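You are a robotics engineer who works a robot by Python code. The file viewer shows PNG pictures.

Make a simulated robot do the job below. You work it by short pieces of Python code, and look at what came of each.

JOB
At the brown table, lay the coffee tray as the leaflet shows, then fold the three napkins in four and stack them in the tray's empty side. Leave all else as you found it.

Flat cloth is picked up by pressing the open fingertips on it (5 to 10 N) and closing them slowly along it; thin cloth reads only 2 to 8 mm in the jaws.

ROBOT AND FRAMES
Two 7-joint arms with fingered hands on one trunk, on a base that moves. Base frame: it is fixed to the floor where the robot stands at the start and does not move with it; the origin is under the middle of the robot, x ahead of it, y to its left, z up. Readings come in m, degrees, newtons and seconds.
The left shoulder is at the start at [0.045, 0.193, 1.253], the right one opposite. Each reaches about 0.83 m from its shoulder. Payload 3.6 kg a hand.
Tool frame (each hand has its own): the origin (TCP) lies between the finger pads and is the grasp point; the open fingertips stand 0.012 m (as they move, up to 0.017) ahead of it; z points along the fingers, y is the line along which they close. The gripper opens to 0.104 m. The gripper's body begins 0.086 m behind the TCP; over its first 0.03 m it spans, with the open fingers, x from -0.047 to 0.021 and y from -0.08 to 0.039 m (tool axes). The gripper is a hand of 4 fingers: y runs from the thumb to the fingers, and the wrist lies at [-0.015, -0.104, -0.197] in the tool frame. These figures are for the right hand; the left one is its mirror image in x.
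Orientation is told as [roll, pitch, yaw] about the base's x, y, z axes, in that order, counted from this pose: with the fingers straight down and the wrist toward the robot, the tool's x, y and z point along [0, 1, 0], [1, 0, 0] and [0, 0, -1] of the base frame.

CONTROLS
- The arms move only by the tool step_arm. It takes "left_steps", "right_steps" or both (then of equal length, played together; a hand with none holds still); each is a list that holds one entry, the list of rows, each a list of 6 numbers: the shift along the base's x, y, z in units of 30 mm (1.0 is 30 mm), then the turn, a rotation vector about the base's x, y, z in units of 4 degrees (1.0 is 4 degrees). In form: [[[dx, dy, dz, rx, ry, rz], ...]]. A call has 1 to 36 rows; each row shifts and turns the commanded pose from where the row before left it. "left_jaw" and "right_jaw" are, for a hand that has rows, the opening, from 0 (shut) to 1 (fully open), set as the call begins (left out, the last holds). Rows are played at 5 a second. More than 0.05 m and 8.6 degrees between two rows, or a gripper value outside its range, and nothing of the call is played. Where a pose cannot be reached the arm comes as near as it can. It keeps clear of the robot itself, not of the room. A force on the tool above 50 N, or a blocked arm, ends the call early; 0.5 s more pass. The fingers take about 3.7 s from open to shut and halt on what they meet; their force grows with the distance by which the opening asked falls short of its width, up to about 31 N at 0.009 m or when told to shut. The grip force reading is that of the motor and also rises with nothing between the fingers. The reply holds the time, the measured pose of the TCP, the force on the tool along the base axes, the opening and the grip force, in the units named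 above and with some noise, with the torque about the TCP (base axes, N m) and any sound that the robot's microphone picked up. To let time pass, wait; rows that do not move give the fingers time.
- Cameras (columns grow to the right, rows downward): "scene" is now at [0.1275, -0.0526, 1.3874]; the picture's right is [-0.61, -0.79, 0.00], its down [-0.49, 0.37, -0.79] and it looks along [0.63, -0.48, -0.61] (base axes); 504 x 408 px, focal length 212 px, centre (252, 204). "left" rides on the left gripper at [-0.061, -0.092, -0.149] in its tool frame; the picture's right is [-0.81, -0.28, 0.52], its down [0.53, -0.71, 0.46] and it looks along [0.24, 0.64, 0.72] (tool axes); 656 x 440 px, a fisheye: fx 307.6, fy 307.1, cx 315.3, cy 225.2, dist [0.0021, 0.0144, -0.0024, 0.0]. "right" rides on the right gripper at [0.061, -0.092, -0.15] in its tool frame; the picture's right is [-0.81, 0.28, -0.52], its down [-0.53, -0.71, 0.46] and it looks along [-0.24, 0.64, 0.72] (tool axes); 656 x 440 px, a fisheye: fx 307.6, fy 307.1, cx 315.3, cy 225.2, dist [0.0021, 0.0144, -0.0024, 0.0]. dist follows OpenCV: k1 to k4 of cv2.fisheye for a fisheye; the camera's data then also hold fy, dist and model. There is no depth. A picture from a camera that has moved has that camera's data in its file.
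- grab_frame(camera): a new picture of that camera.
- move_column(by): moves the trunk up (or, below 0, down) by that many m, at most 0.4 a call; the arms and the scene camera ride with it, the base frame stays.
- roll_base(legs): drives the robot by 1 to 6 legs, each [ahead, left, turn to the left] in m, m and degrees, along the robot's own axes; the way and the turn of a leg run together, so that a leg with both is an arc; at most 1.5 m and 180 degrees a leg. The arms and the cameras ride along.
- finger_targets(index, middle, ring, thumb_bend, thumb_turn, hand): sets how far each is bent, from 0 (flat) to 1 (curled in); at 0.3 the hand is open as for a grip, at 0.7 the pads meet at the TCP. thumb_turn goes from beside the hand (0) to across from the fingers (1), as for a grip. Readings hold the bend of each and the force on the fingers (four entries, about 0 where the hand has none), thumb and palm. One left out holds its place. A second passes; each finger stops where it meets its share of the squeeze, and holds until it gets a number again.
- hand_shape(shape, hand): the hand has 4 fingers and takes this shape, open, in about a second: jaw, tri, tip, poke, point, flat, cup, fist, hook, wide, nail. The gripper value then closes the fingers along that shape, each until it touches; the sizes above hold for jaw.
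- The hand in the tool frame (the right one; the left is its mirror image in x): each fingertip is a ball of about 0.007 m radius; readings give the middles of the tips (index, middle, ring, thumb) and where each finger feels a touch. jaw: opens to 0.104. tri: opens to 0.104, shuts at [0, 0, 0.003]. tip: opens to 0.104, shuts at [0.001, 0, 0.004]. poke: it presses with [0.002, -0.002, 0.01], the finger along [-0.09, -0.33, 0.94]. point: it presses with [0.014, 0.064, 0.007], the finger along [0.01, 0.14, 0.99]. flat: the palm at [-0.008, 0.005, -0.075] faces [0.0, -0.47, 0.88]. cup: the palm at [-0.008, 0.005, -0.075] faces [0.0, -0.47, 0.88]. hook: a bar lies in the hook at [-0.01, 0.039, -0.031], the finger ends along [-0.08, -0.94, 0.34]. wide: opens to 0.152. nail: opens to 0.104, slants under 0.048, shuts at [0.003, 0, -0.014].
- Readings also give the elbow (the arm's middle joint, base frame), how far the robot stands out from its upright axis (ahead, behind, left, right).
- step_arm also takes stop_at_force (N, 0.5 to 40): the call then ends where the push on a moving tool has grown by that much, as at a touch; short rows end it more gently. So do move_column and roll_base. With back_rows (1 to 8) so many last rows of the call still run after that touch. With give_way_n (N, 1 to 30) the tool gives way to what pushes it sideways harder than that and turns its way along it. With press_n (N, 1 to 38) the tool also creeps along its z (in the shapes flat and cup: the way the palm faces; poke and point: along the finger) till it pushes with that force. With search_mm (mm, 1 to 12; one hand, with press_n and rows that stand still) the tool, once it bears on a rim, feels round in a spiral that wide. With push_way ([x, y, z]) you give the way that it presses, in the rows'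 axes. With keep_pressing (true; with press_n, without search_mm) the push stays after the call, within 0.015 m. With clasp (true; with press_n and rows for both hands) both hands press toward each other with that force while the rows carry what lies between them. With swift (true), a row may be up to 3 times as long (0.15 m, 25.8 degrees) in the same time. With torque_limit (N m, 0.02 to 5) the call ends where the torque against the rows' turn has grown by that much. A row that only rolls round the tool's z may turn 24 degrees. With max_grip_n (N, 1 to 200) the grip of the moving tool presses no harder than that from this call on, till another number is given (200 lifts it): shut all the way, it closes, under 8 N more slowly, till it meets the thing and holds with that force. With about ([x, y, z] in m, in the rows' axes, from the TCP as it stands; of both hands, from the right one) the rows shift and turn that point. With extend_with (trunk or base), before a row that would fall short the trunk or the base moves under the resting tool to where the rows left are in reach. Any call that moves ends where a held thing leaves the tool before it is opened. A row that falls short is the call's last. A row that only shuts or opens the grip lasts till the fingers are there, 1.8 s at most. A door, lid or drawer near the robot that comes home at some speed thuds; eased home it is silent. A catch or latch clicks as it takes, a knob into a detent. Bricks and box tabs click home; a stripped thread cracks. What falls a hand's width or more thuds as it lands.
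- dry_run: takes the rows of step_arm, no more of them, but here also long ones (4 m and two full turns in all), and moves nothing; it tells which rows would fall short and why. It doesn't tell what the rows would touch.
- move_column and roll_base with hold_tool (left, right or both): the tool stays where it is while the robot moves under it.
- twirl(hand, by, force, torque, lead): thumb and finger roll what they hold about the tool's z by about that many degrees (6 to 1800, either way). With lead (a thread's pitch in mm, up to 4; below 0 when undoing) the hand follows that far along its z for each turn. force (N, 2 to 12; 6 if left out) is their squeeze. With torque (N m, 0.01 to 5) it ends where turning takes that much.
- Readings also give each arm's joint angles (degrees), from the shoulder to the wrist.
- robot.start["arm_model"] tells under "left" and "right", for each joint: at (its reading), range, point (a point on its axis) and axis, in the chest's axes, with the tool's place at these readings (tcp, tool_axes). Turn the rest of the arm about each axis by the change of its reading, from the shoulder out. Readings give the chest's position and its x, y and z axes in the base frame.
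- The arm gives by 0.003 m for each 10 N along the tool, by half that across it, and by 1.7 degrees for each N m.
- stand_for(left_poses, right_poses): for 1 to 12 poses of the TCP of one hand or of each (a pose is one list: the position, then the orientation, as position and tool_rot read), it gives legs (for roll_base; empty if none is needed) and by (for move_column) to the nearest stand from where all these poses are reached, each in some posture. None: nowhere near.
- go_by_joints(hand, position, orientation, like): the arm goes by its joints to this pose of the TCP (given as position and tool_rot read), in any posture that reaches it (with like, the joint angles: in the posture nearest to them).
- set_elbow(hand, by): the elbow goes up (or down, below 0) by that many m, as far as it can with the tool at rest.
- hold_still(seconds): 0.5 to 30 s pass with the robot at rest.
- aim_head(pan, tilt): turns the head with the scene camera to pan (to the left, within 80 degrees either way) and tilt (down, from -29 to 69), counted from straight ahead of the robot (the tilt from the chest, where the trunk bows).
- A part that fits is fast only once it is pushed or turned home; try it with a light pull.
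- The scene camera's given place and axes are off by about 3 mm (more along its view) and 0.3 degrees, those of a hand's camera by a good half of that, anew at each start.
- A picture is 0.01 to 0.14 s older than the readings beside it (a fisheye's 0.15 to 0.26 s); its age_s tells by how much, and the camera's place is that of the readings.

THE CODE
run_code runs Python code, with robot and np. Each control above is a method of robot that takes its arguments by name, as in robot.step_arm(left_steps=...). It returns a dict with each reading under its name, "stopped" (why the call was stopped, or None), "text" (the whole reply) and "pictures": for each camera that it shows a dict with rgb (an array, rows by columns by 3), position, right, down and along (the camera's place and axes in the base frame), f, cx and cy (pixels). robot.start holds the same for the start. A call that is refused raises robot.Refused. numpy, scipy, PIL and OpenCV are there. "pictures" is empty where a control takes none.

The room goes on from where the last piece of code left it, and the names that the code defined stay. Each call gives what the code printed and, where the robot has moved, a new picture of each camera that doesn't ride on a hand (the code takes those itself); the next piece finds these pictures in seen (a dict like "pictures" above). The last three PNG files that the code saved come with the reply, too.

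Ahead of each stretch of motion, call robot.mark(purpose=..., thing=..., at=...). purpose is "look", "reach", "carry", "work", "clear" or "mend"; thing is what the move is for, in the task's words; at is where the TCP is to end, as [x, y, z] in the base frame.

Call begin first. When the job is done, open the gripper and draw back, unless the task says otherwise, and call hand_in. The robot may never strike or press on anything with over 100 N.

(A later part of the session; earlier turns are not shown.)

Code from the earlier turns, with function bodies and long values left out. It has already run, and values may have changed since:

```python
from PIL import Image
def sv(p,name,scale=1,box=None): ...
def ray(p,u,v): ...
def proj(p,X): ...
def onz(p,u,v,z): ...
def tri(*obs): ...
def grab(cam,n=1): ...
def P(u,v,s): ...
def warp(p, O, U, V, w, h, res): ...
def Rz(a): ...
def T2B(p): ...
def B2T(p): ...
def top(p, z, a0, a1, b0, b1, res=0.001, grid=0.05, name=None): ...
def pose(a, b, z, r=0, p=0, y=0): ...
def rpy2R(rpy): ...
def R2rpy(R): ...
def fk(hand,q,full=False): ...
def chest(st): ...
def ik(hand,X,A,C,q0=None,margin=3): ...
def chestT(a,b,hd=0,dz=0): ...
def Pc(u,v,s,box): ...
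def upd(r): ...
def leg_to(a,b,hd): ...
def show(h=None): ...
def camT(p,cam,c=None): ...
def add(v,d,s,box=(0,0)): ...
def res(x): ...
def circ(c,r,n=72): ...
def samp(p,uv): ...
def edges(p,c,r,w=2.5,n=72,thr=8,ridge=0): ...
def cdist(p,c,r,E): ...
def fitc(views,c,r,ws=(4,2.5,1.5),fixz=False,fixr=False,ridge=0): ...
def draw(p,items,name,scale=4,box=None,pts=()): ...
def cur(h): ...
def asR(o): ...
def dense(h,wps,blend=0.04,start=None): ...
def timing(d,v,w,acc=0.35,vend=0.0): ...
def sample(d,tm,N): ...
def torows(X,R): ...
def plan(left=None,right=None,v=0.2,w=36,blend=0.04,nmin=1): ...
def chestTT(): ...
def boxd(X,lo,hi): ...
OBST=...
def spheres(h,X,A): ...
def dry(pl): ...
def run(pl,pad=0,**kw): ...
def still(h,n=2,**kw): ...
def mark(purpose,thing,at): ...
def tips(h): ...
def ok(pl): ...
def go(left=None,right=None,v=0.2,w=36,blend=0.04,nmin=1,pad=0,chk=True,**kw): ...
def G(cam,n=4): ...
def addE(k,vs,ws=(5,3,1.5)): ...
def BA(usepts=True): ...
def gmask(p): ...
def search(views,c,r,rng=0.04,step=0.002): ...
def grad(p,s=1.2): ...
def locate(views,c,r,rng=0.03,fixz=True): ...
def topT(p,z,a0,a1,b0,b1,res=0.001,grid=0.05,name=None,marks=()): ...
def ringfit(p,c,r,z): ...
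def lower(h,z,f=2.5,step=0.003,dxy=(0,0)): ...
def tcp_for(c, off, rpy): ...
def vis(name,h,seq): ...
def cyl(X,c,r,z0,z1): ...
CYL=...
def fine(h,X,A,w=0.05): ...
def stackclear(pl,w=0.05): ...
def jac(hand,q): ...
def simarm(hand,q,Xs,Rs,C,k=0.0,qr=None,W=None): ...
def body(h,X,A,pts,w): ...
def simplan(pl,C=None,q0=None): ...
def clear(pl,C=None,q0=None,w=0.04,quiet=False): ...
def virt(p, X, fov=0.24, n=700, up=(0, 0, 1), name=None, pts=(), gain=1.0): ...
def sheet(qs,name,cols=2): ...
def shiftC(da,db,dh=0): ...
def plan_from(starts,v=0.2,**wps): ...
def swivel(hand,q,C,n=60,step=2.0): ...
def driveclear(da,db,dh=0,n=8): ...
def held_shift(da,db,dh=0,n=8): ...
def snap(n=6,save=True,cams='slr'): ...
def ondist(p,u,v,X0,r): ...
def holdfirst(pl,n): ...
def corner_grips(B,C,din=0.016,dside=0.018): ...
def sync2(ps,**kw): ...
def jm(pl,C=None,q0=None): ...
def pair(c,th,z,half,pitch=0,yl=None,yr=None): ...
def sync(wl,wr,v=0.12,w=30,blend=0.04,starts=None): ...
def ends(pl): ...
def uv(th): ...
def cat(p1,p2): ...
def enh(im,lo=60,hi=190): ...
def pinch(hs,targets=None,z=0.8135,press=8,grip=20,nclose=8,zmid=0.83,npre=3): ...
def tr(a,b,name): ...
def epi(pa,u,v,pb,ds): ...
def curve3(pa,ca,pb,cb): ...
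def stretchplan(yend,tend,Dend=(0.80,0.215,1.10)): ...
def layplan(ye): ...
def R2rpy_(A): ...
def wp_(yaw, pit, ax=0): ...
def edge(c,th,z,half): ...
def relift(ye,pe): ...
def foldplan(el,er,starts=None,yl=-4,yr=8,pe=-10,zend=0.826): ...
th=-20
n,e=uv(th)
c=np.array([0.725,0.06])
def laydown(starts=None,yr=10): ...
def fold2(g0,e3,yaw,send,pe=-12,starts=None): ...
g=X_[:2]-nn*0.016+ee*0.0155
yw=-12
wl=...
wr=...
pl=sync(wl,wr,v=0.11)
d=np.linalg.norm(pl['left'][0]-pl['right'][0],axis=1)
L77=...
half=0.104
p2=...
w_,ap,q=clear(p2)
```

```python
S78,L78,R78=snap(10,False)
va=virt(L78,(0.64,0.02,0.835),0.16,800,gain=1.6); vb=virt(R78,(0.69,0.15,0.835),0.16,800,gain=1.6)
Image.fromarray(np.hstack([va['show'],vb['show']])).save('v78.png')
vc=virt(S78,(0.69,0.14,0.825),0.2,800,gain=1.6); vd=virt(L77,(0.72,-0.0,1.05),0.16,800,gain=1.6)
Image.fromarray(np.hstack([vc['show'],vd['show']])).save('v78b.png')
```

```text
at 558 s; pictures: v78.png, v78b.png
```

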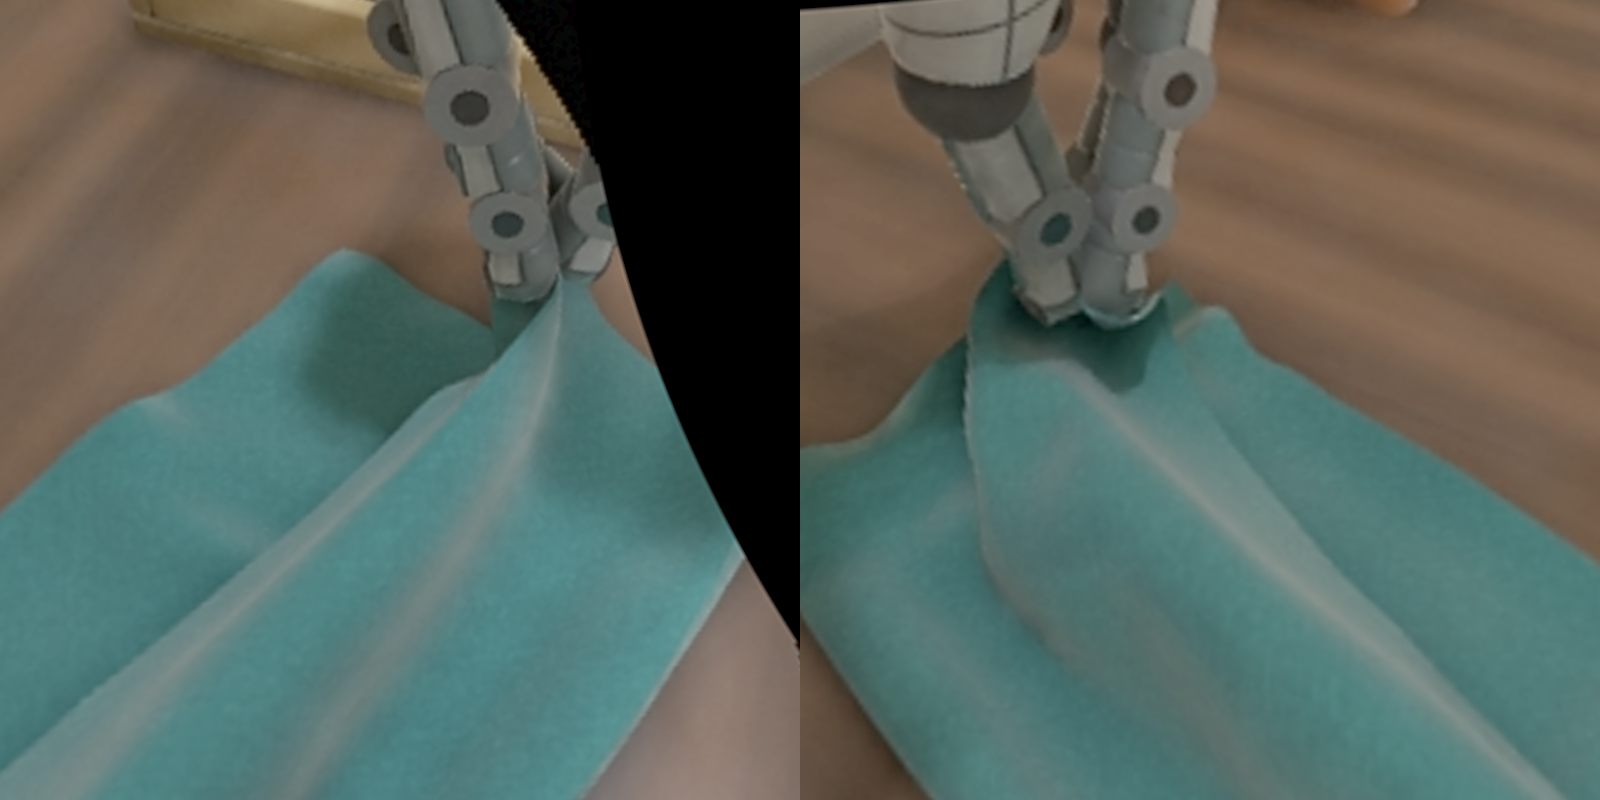

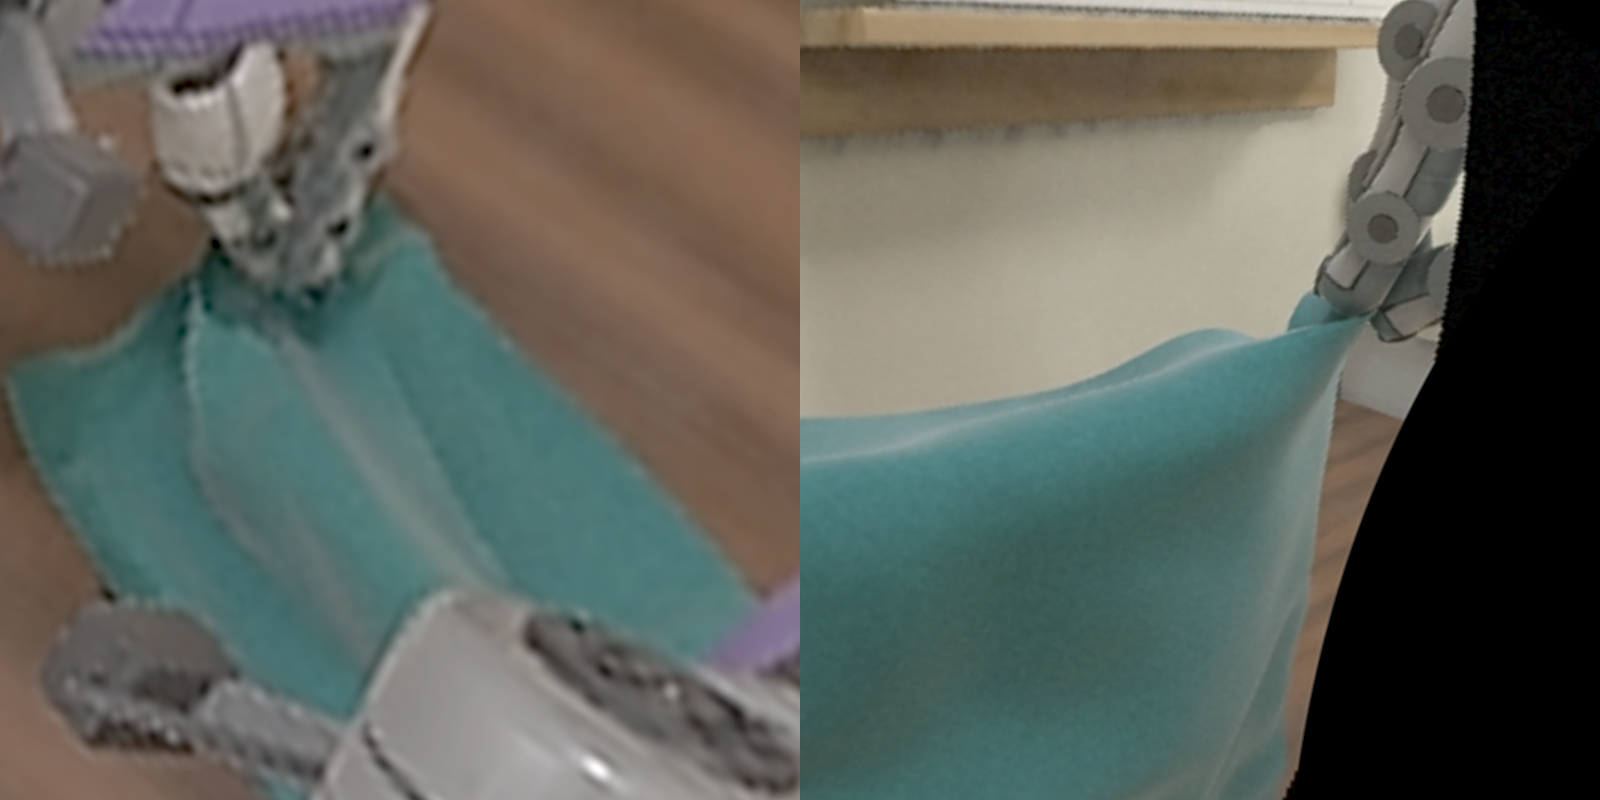

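```python
nn,ee=uv(-16.5); gl=np.array([0.732,0.1825]); gr=np.array([0.6635,-0.018])
wl=[((*(gl+nn*0.006),0.85),(0,-12,-12)),((*gl,0.828),(0,-14,-14))]
wr=[((*(gr+nn*0.010),0.855),(0,-20,-5)),((*gr,0.828),(0,-24,-6))]
pl=sync(wl,wr,v=0.05,blend=0.008); w_,ap,q=clear(pl); print(jm(pl))
if ok(pl) and min(w_,ap)>0.008:
    mark('work','teal napkin: first fold',(*gr,0.828))
    run(pl); show('left'); show('right')
    S79,L79,R79=snap(4,False)
    a=topT(L79,0.808,0.53,0.85,-0.12,0.25,0.0005); b=topT(R79,0.808,0.53,0.85,-0.12,0.25,0.0005)
    Image.fromarray(np.hstack([a,b])).save('t79.png')
    va=virt(L79,(0.665,0.01,0.815),0.16,800,gain=1.6); vb=virt(R79,(0.72,0.16,0.815),0.16,800,gain=1.6)
    Image.fromarray(np.hstack([va['show'],vb['show']])).save('v79.png')
```

```text
left 10 rows; near: {} jmargin 29 (j4 row 0) end el [0.3  0.24 0.98] q [ 13.  29.   2. 105.  39. -47. -12.]
right 10 rows; near: {} jmargin 14 (j6 row 0) end el [ 0.52 -0.3   1.03] q [  64.    5. -104.   97.  -15. -100.  106.]
arms apart 0.04 (0, 'hand', 'hand')
{'left': 29.0, 'right': 14.0}
["left joints allow a turn about the tool's z of: [190.0, -40.0]", "right joints allow a turn about the tool's z of: [70.0, -120.0]"]
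left T [0.7319 0.1829 0.8272] [  0.3 -14.  -14.2] w 0.0 gf 16.0 F [ 0.2 -0.2  0. ] ff [0.0, 0.0, 0.1, 0.0, 0.0, 0.1] el [0.302 0.246 0.982] q [12.6, 29.6, 2.0, 104.5, 38.9, -46.9, -11.9]
base [ 0.2584 -0.1005] 0.0 chest [ 0.2839 -0.1017  1.261 ] t 560.0 stop None
right T [ 0.6633 -0.0182  0.8282] [  0.1 -24.   -5.7] w 0.0 gf 15.5 F [0.4 0.4 0. ] ff [0.0, 0.0, 0.1, 0.0, 0.0, 0.0] el [ 0.519 -0.297  1.027] q [63.7, 5.7, -103.1, 97.1, -16.0, -99.9, 105.0]
base [ 0.2584 -0.1005] 0.0 chest [ 0.2839 -0.1017  1.261 ] t 560.0 stop None
at 560 s; pictures: scene, t79.png, v79.png
```

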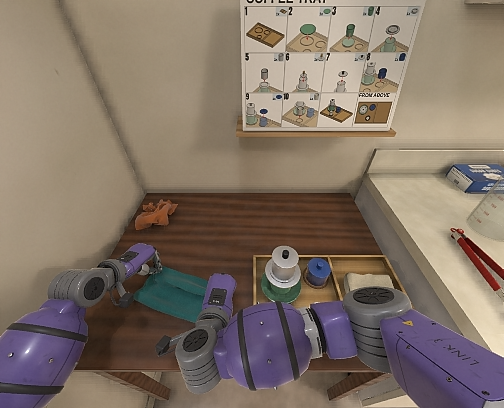

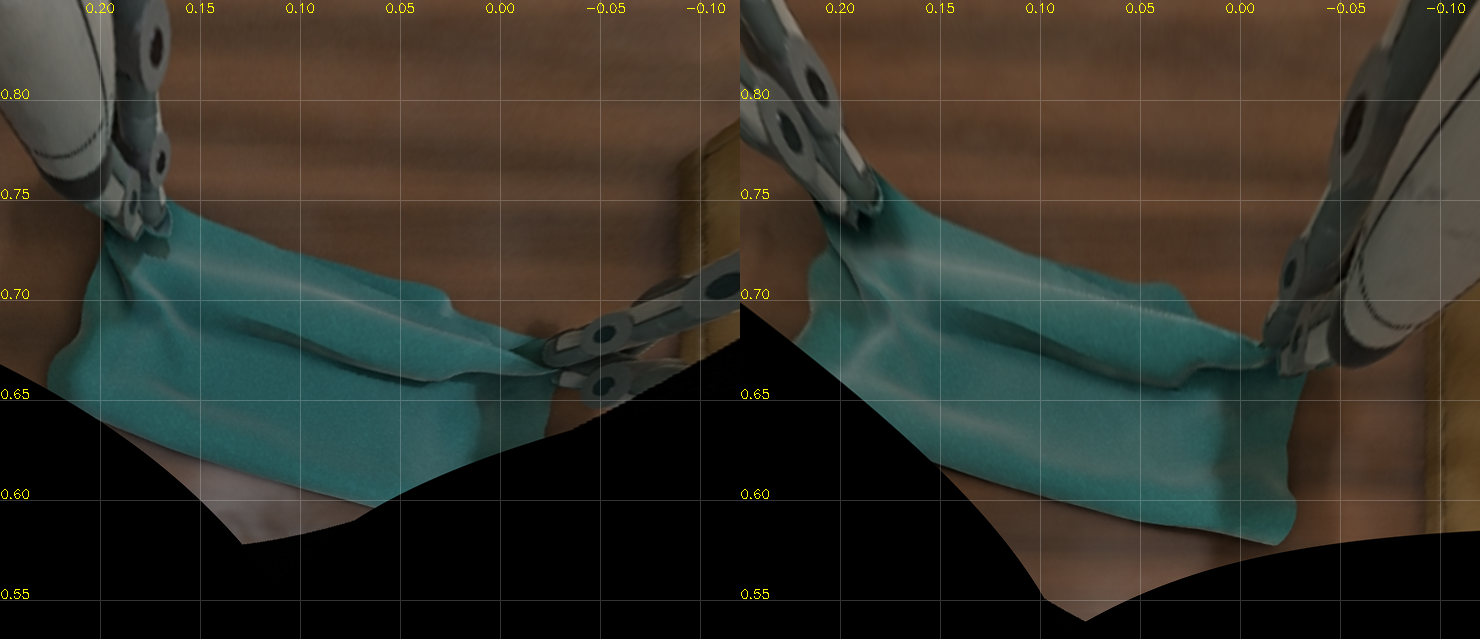

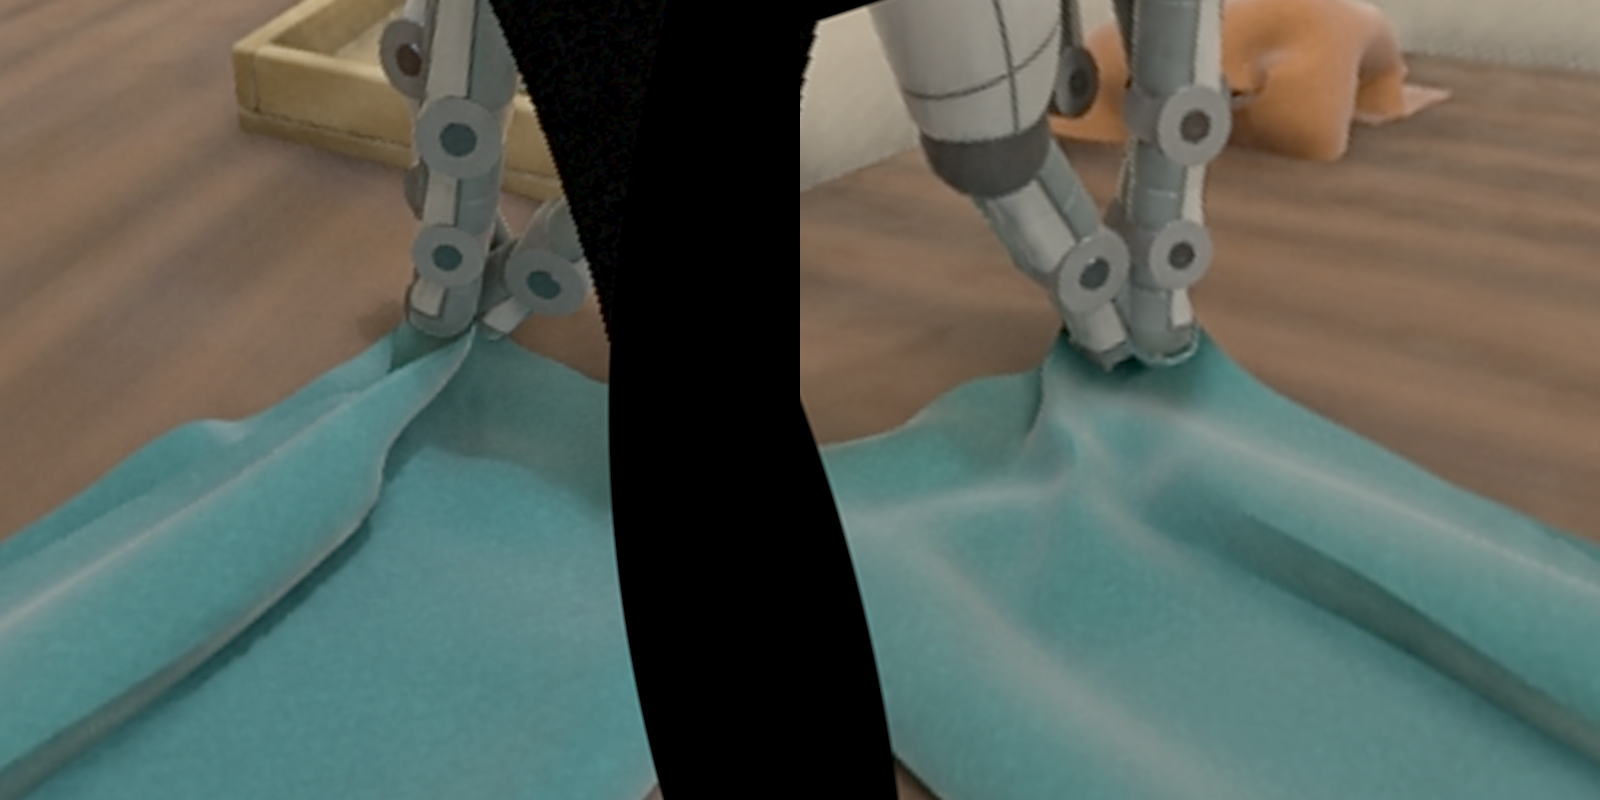

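```python
gl2=gl-nn*0.014; gr2=gr-nn*0.02
wl=[((*(gl-nn*0.025),0.87),(0,-10,-11)),((*(gl-nn*0.06),0.897),(0,-6,-10)),((*(gl-nn*0.035),0.862),(0,-8,-12))]
wr=[((*(gr-nn*0.025),0.87),(0,-15,-2)),((*(gr-nn*0.06),0.892),(0,-6,3)),((*(gr-nn*0.04),0.86),(0,-8,-2))]
pl=sync(wl,wr,v=0.07,blend=0.008); w_,ap,q=clear(pl); print(jm(pl))
if ok(pl) and min(w_,ap)>0.008:
    mark('mend','teal napkin: even out the first fold',pl['right'][0][-1])
    run(pl); show('left'); show('right')
    S80,L80,R80=snap(4,False)
    a=topT(L80,0.808,0.53,0.85,-0.12,0.25,0.0005); b=topT(R80,0.808,0.53,0.85,-0.12,0.25,0.0005)
    Image.fromarray(np.hstack([a,b])).save('t80.png')
    va=virt(L80,(0.645,0.01,0.825),0.16,800,gain=1.6); vb=virt(R80,(0.70,0.16,0.825),0.16,800,gain=1.6)
    Image.fromarray(np.hstack([va['show'],vb['show']])).save('v80.png')
```

```text
left 12 rows; near: {} jmargin 21 (j4 row 8) end el [0.29 0.26 0.99] q [ 10.  32.   6. 115.  37. -60.  -4.]
right 12 rows; near: {} jmargin 10 (j6 row 8) end el [ 0.53 -0.3   1.04] q [  65.    7.  -94.  108.    1. -103.   96.]
{'left': 21.0, 'right': 10.0}
["left joints allow a turn about the tool's z of: [200.0, -50.0]", "right joints allow a turn about the tool's z of: [40.0, -100.0]"]
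left T [0.6991 0.1926 0.8624] [ -0.4  -8.3 -12. ] w 0.0 gf 15.9 F [-0.1 -0.3 -0.1] ff [0.1, 0.0, 0.0, 0.1, 0.0, 0.0] el [0.29  0.258 0.99 ] q [9.8, 31.8, 6.7, 114.8, 37.5, -60.1, -4.7]
base [ 0.2584 -0.1005] 0.0 chest [ 0.284  -0.1017  1.261 ] t 562.8 stop None
right T [ 0.625  -0.0066  0.8596] [ 0.  -7.7 -2. ] w 0.0 gf 15.9 F [0.4 0.4 0.1] ff [0.0, 0.0, 0.1, 0.0, 0.0, 0.0] el [ 0.529 -0.304  1.038] q [65.7, 7.2, -94.4, 108.3, 1.7, -102.4, 96.1]
base [ 0.2584 -0.1005] 0.0 chest [ 0.284  -0.1017  1.261 ] t 562.8 stop None
at 563 s; pictures: scene, t80.png, v80.png
```

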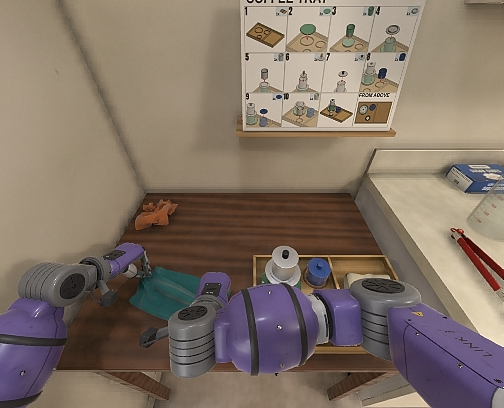

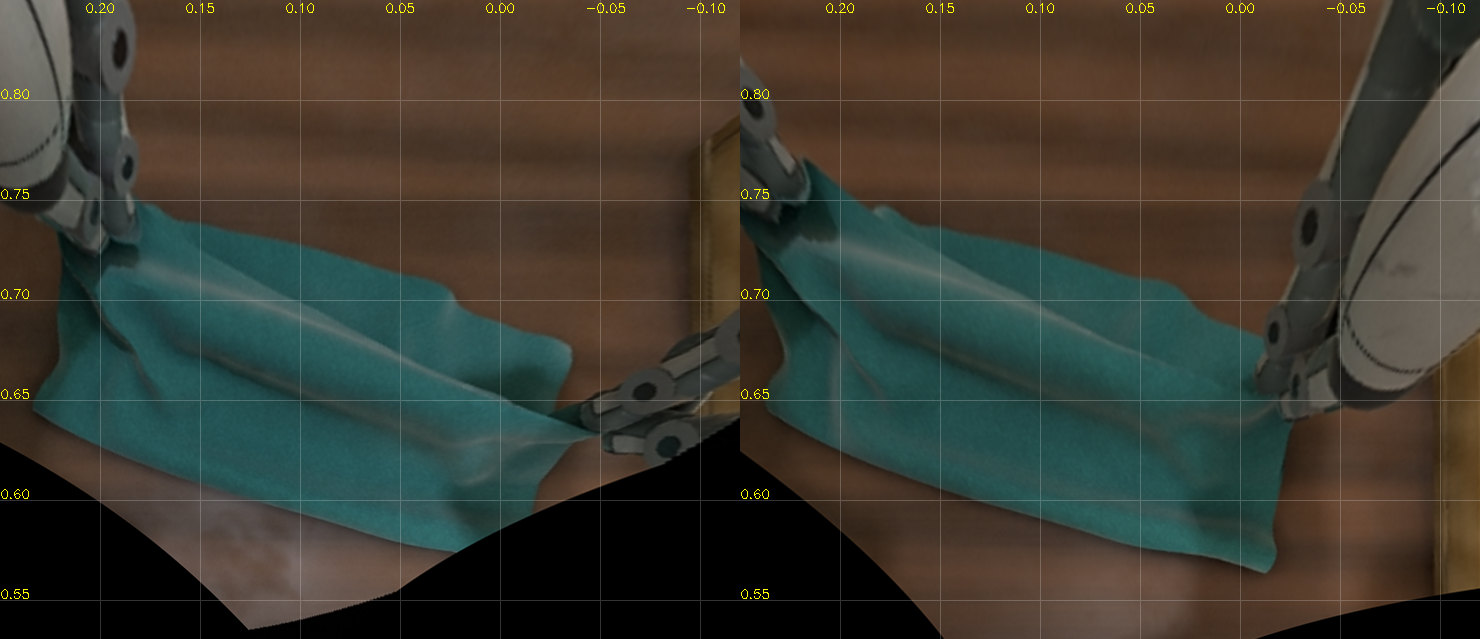

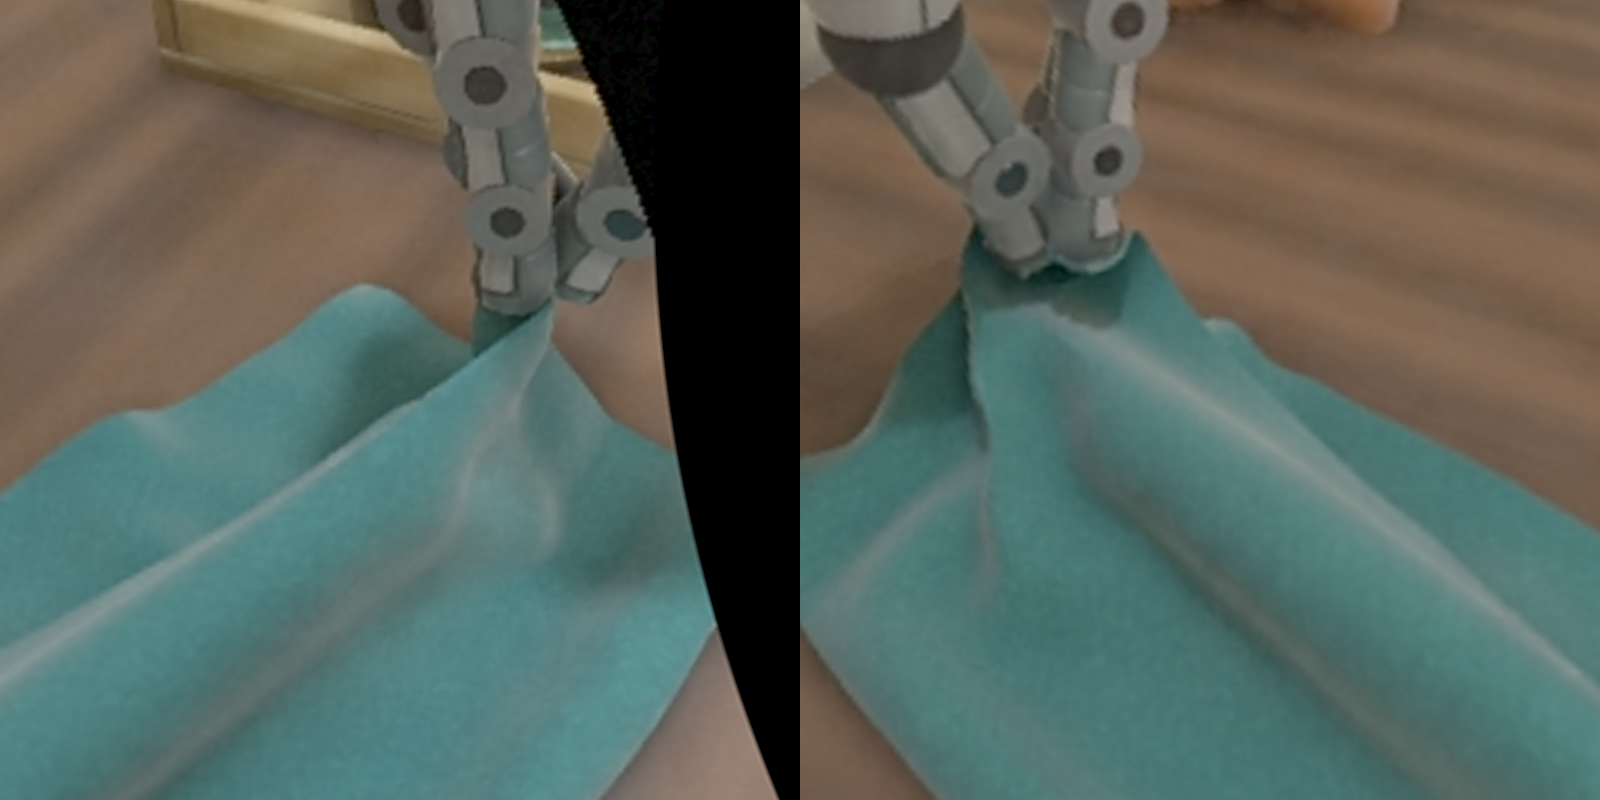

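```python
pl=sync([((0.714,0.188,0.838),(0,-10,-13))],[((0.641,-0.0115,0.838),(0,-12,-4))],v=0.05)
mark('work','teal napkin: first fold',(0.641,-0.0115,0.838)); run(pl)
wl=[((0.722,0.186,0.868),(0,-8,-12)),((0.63,0.21,0.875),(0,0,2)),((0.55,0.215,0.855),(0,0,12)),((0.53,0.215,0.845),(0,0,14))]
wr=[((0.652,-0.015,0.868),(0,-8,-2)),((0.66,0.005,0.88),(0,0,18)),((0.675,0.08,0.88),(0,0,45)),((0.682,0.16,0.865),(0,0,68))]
pl=holdfirst(sync(wl,wr,v=0.12,w=40),4); w_,ap,q=clear(pl); print(jm(pl))
if ok(pl) and min(w_,ap)>0.005:
    mark('reach','teal napkin: left end for the second fold',(0.682,0.16,0.865))
    run(pl,left_jaw=0.28,right_jaw=0.3); show('left'); show('right')
    S81,L81,R81=snap(6,False)
    a=topT(L81,0.808,0.51,0.83,-0.09,0.28,0.0005); b=topT(R81,0.808,0.51,0.83,-0.09,0.28,0.0005)
    Image.fromarray(np.hstack([a,b])).save('t81.png')
    Image.fromarray(L81['rgb']).resize((1312,880),Image.BICUBIC).save('l.png')
```

```text
["left joints allow a turn about the tool's z of: [190.0, -40.0]", "right joints allow a turn about the tool's z of: [30.0, -110.0]"]
left 18 rows; near: {} jmargin 6 (j4 row 18) end el [0.14 0.19 1.01] q [-20.  17.  20. 138.  17. -66.  15.]
right 18 rows; near: {} jmargin 13 (j2 row 18) end el [ 0.58 -0.21  1.12] q [ 84. -10. -95.  66.  58. -44.  15.]
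arms apart 0.045 (8, 'hand', 'hand')
{'left': 6.0, 'right': 13.0}
["left joints allow a turn about the tool's z of: [230.0, -30.0]", "right joints allow a turn about the tool's z of: [60.0, -40.0]"]
left T [0.5299 0.2147 0.8457] [ 0.   0.  13.9] w 0.0278 gf 0.1 F [ 0.1 -0.4 -0.2] ff [0.0, 0.0, 0.0, 0.0, 0.1, 0.1] el [0.138 0.191 1.007] q [-20.0, 16.8, 20.1, 138.3, 16.9, -66.4, 14.6]
base [ 0.2584 -0.1005] 0.0 chest [ 0.284  -0.1018  1.2609] t 569.0 stop None
right T [0.6827 0.1602 0.866 ] [-0.1  0.  67.9] w 0.0299 gf 0.0 F [ 0.3 -0.3  0. ] ff [0.1, 0.1, 0.0, 0.1, 0.0, 0.0] el [ 0.571 -0.214  1.115] q [81.6, -9.6, -91.5, 66.1, 55.5, -46.1, 13.7]
base [ 0.2584 -0.1005] 0.0 chest [ 0.284  -0.1018  1.2609] t 569.0 stop None
at 569 s; pictures: scene, t81.png, l.png
```

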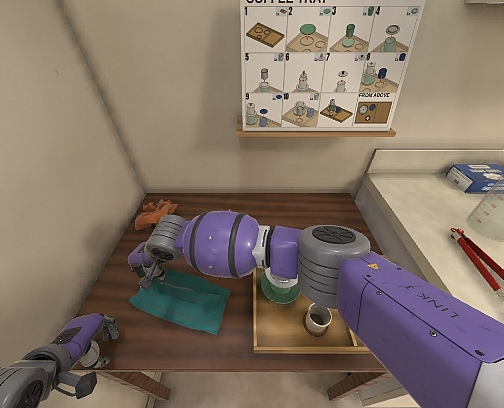

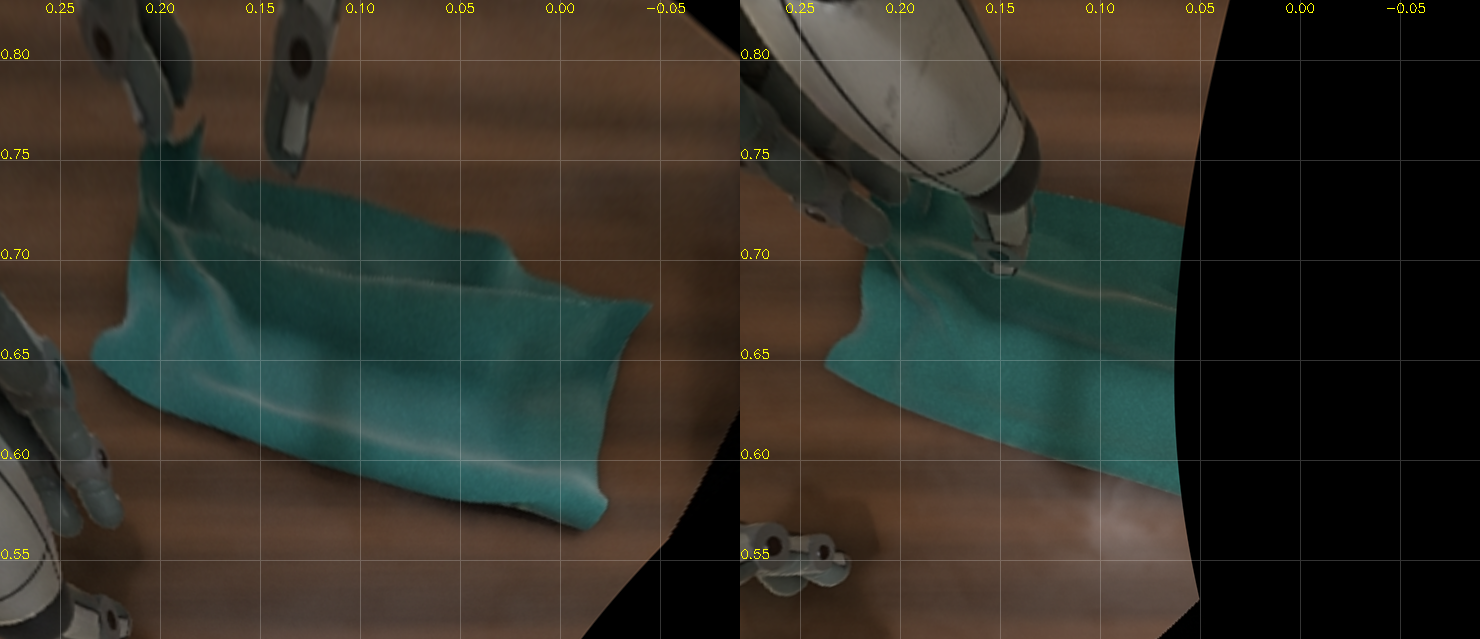

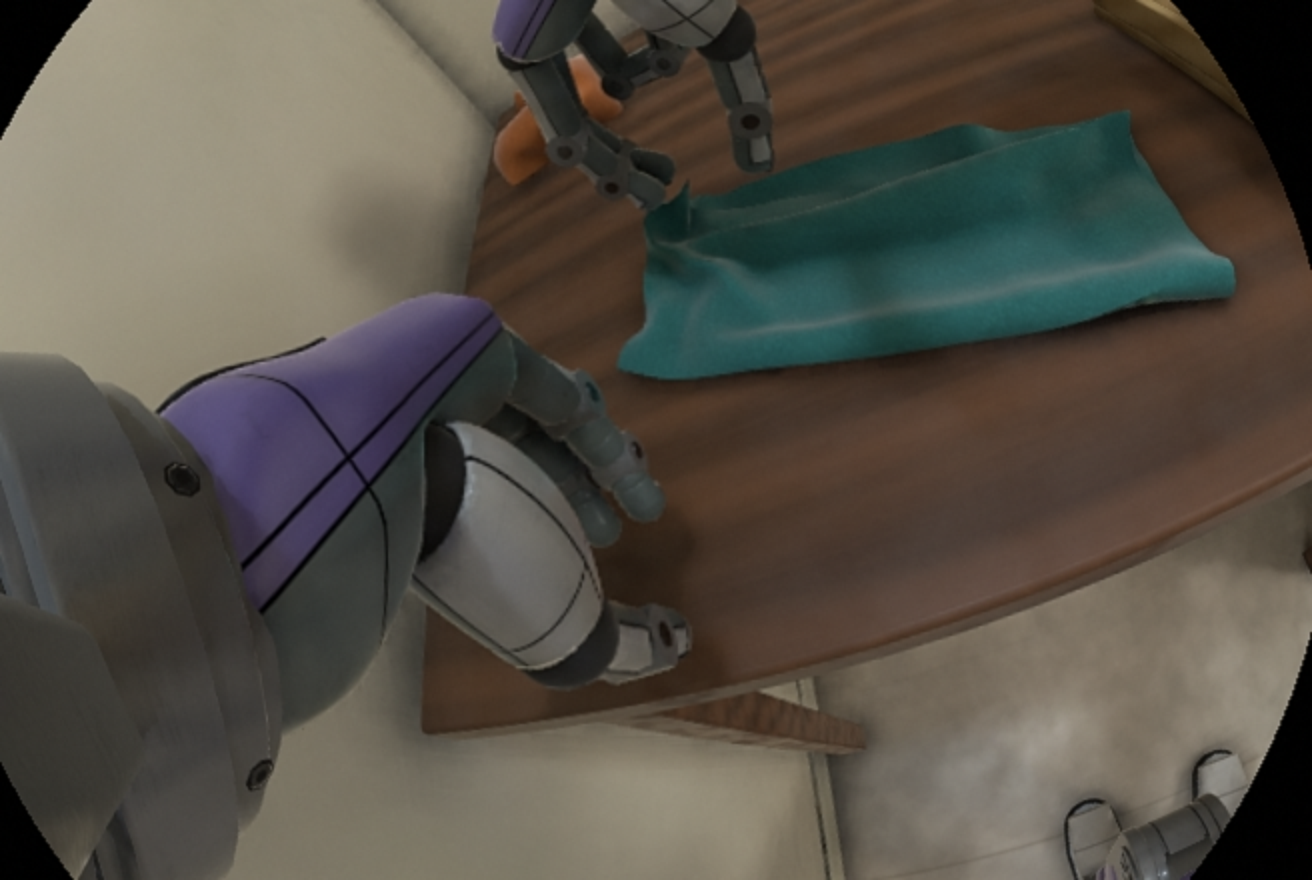

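```python
S81,L81,R81=snap(12,False)
va=virt(L81,(0.69,0.09,0.815),0.26,1000,gain=1.8); 
vb=virt(R81,(0.70,0.13,0.815),0.16,800,gain=1.8); vc=virt(S81,(0.68,0.07,0.815),0.24,800,gain=1.8)
Image.fromarray(va['show'][250:750]).resize((1600,800),Image.BICUBIC).save('v81.png')
Image.fromarray(np.hstack([vb['show'],vc['show']])).save('v81b.png')
```

```text
at 569 s; pictures: v81.png, v81b.png
```

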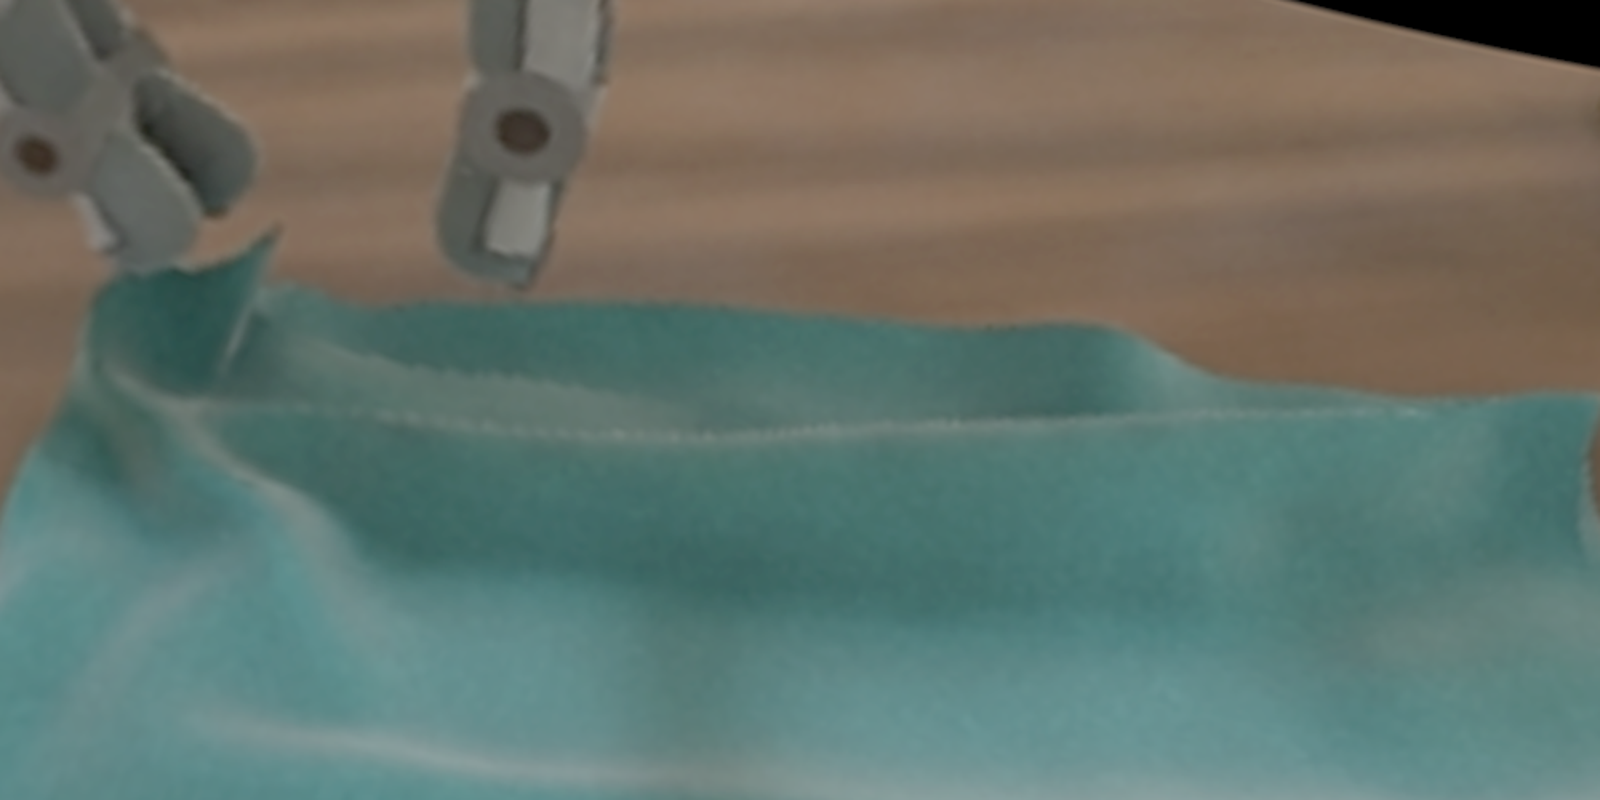

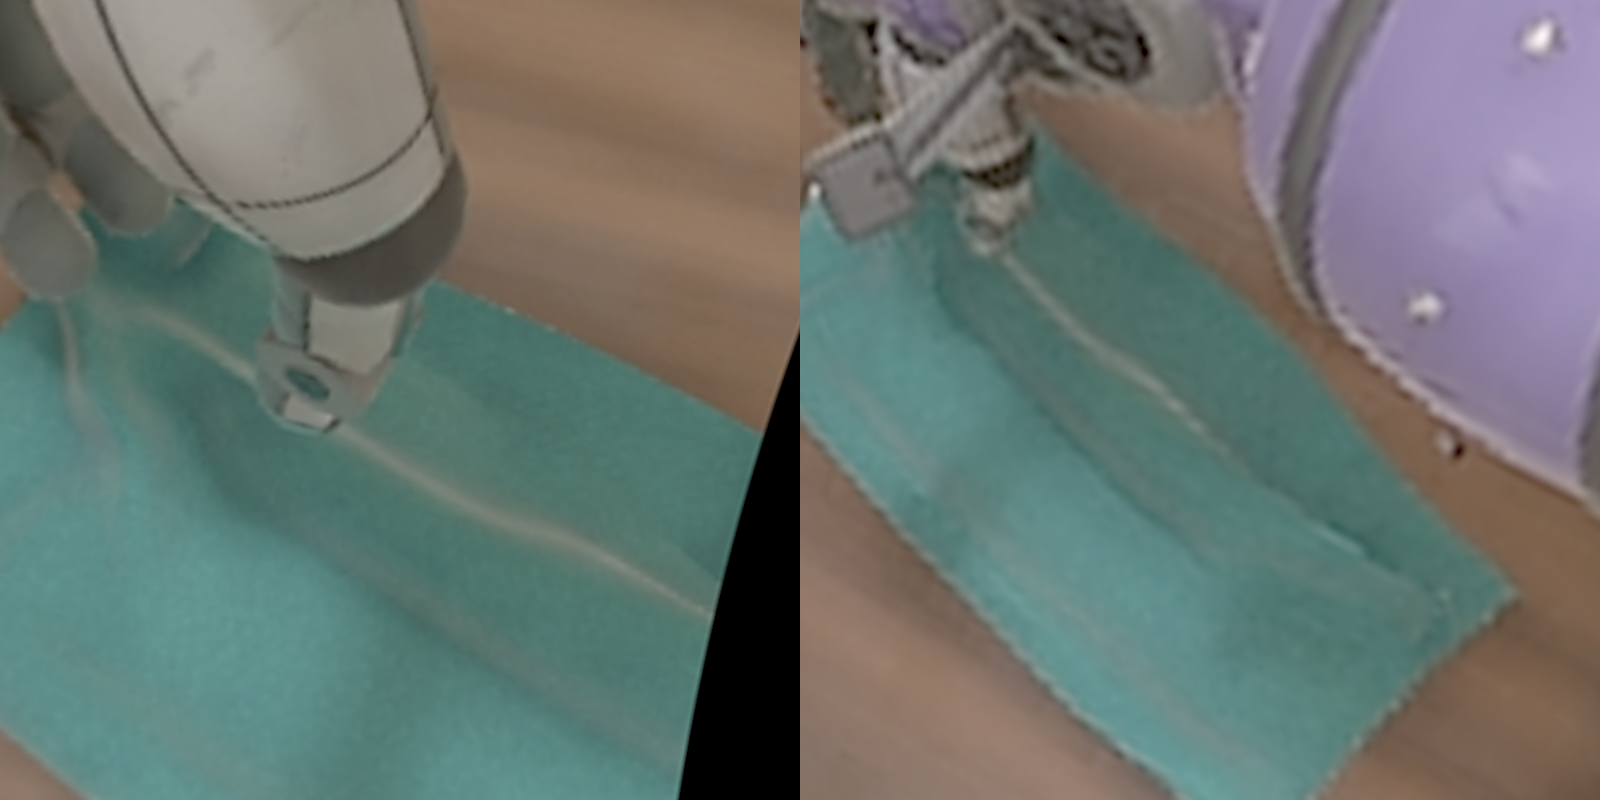

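```python
g=np.array([0.692,0.204])
for yw in (75,65,55):
    pl=sync(None,[((*g,0.845),(0,0,yw)),((*g,0.8135),(0,0,yw))],v=0.06); print(yw); clear(pl); print(ok(pl))
print(OBST,CYL)
```

```text
75
right 9 rows; near: {} jmargin -5 (j2 row 9) end el [ 0.52 -0.12  1.11] q [ 75. -28. -88.  27.  75. -38. -24.]
right hand would fall short: row 7, 8 (row 7: joint 2 at its end (1 is at the shoulder); short by 0.007 m and 0.0 degrees; the last pose is in reach with the trunk moved by -0.1 m; with extend_with the robot looks for a place from which the rows are in reach)
right fingertips at the last pose, as now bent (base frame): [[0.726, -0.04, 0.809], [0.739, -0.05, 0.809], [0.734, -0.084, 0.868], [0.704, -0.083, 0.81]]
False
65
right 9 rows; near: {} jmargin -2 (j2 row 9) end el [ 0.53 -0.14  1.1 ] q [ 75. -25. -92.  37.  60. -37.   2.]
arms apart 0.046 (9, 'hand', 'hand')
right hand would fall short: row 8 (row 8: joint 2 at its end (1 is at the shoulder); short by 0.007 m and 0.0 degrees; the last pose is in reach with the trunk moved by -0.05 m; with extend_with the robot looks for a place from which the rows are in reach)
right fingertips at the last pose, as now bent (base frame): [[0.729, -0.042, 0.809], [0.741, -0.054, 0.809], [0.73, -0.086, 0.868], [0.701, -0.08, 0.81]]
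False
55
right 9 rows; near: {} jmargin -1 (j2 row 9) end el [ 0.53 -0.14  1.1 ] q [ 75. -24. -93.  41.  46. -40.  23.]
arms apart 0.027 (9, 'hand', 'hand')
True
{'shelf': ([0.96, -0.52, 1.11], [1.13, -0.045, 1.5]), 'cleat': ([1.09, -0.52, 1.07], [1.13, -0.045, 1.12]), 'wall': ([1.125, -2, 0], [2, 2, 3]), 'lwall': ([-2, 0.378, 0], [2, 1, 3]), 'counter': ([0.48, -2, 0], [1.13, -0.555, 0.915]), 'table': ([0.495, -0.522, 0.76], [1.12, 0.365, 0.801])} [((0.692, -0.178), 0.047, 0.88, 0.895), ((0.692, -0.178), 0.033, 0.8, 0.955), ((0.692, -0.178), 0.009, 0.8, 0.972), ((0.69, -0.179), 0.057, 0.8, 0.826), ((0.717, -0.284), 0.032, 0.8, 0.864), ((0.717, -0.284), 0.009, 0.8, 0.882), ((0.593, -0.2567), 0.028, 0.8, 0.868)]
at 569 s; pictures: scene
```

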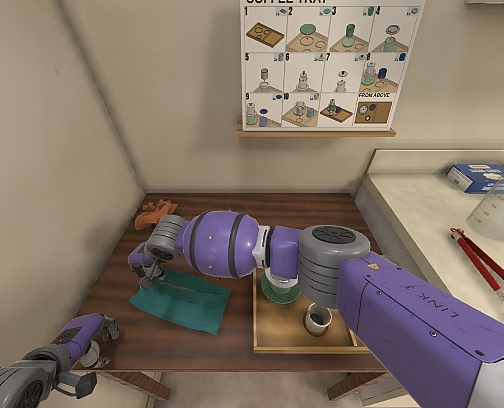

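```python
driveclear(0.0,0.042)
mark('reach','teal napkin: left end for the second fold',(0.685,0.202,0.866))
r=upd(robot.roll_base(legs=[leg_to(0.261,-0.0585,0)])); print(r['stopped']); show('right'); show('left')
pl=sync(None,[((*g,0.845),(0,0,75)),((*g,0.8135),(0,0,75))],v=0.06); clear(pl); print(ok(pl))
S82,L82,R82=snap(6,False)
a=topT(L82,0.808,0.60,0.80,0.10,0.30,0.0003,grid=0.02,marks=[g]); b=topT(R82,0.808,0.60,0.80,0.10,0.30,0.0003,grid=0.02,marks=[g])
Image.fromarray(np.hstack([a,b])).save('t82.png')
```

```text
{('left', 'table'): (0.034, np.float64(0.0), 'fing'), ('right', 'table'): (0.054, np.float64(1.0), 'fing')}
None
right T [0.6844 0.2017 0.8655] [-0.2  0.  67.9] w 0.0299 gf 0.1 F [ 0.1 -0.1  0. ] ff [0.0, 0.0, 0.0, 0.0, 0.1, 0.1] el [ 0.574 -0.173  1.114] q [81.6, -9.5, -91.5, 66.3, 55.3, -46.0, 14.0]
base [ 0.2629 -0.0616] -0.3 chest [ 0.2864 -0.0607  1.2609] t 570.4 stop None
left T [0.5314 0.2563 0.8455] [ 0.   0.1 14. ] w 0.0278 gf 0.1 F [ 0.1  0.2 -0.3] ff [0.0, 0.1, 0.0, 0.0, 0.1, 0.0] el [0.14  0.23  1.007] q [-20.0, 16.8, 20.1, 138.3, 16.9, -66.5, 14.6]
base [ 0.2629 -0.0616] -0.3 chest [ 0.2864 -0.0607  1.2609] t 570.4 stop None
right 6 rows; near: {} jmargin 9 (j2 row 6) end el [ 0.56 -0.15  1.1 ] q [ 77. -14. -92.  50.  68. -39. -10.]
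True
at 570 s; pictures: scene, t82.png
```

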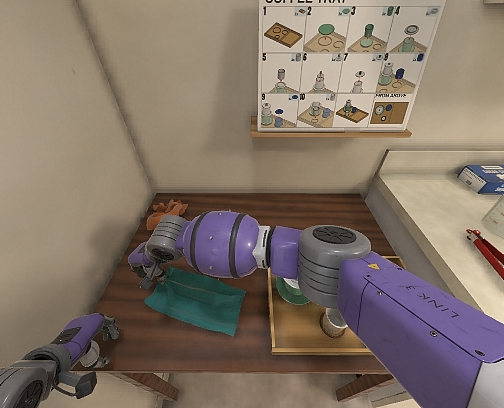

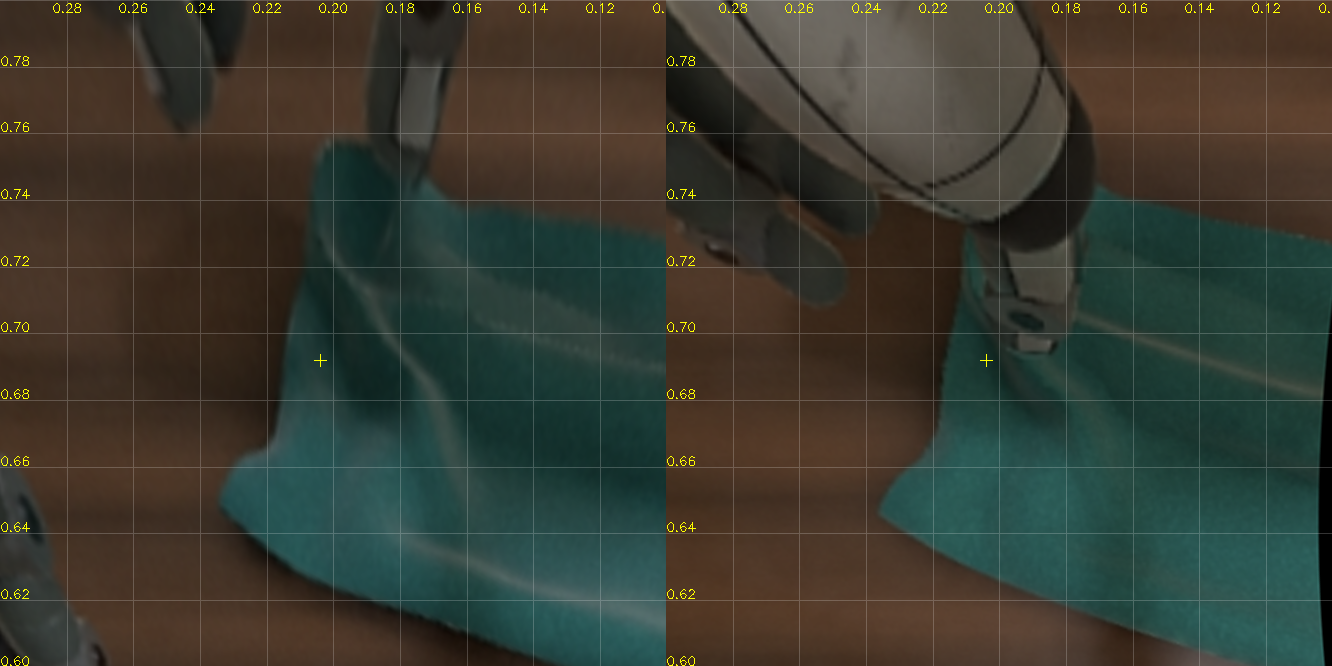

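```python
g=np.array([0.690,0.2025]); yw=76
pl=sync(None,[((*g,0.842),(0,0,yw)),((*g,0.8155),(0,0,yw))],v=0.06,blend=0.01)
mark('reach','teal napkin: left end for the second fold',(*g,0.813))
run(pl,right_jaw=0.39)
still('right',3,press_n=6); print(tips('right').round(3))
S83,L83,R83=snap(2,False)
still('right',10,press_n=6,max_grip_n=11,right_jaw=0); show('right'); print(((tips('right')-cur('right')[0])@cur('right')[1]).round(4))
S84,L84,R84=snap(4,False)
X=(*g,0.815)
ims=[virt(p,X,0.13,600,gain=1.5)['show'] for p in (L83,R83,L84,R84)]
Image.fromarray(np.vstack([np.hstack(ims[:2]),np.hstack(ims[2:])])).save('v84.png')
```

```text
["right joints allow a turn about the tool's z of: [60.0, -20.0]"]
['left_mean force: [0.03, 0.0, -0.39]', 'right_mean force: [0.37, -0.36, 2.16]', "right joints allow a turn about the tool's z of: [0.0, -20.0]"] None
[[0.689 0.231 0.808]
 [0.705 0.227 0.809]
 [0.713 0.19  0.868]
 [0.683 0.174 0.809]]
['left_mean force: [0.02, 0.0, -0.38]', 'right_mean force: [0.2, -0.37, 5.6]', "right joints allow a turn about the tool's z of: [0.0, -20.0]"] None
right T [0.6898 0.2028 0.8131] [-0.2  0.  76.1] w 0.0 gf 10.5 F [ 0.4 -0.   5.8] ff [0.0, 0.1, 0.1, 0.0, 0.1, 0.0] el [ 0.554 -0.149  1.095] q [76.4, -14.1, -91.1, 50.2, 67.8, -39.3, -11.8]
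base [ 0.2629 -0.0615] -0.3 chest [ 0.2859 -0.0613  1.2609] t 576.8 stop None
[[ 0.0089  0.0003  0.0031]
 [-0.0084  0.0032  0.004 ]
 [-0.0242 -0.0039 -0.067 ]
 [-0.0011 -0.0106  0.0035]]
at 577 s; pictures: scene, v84.png
```

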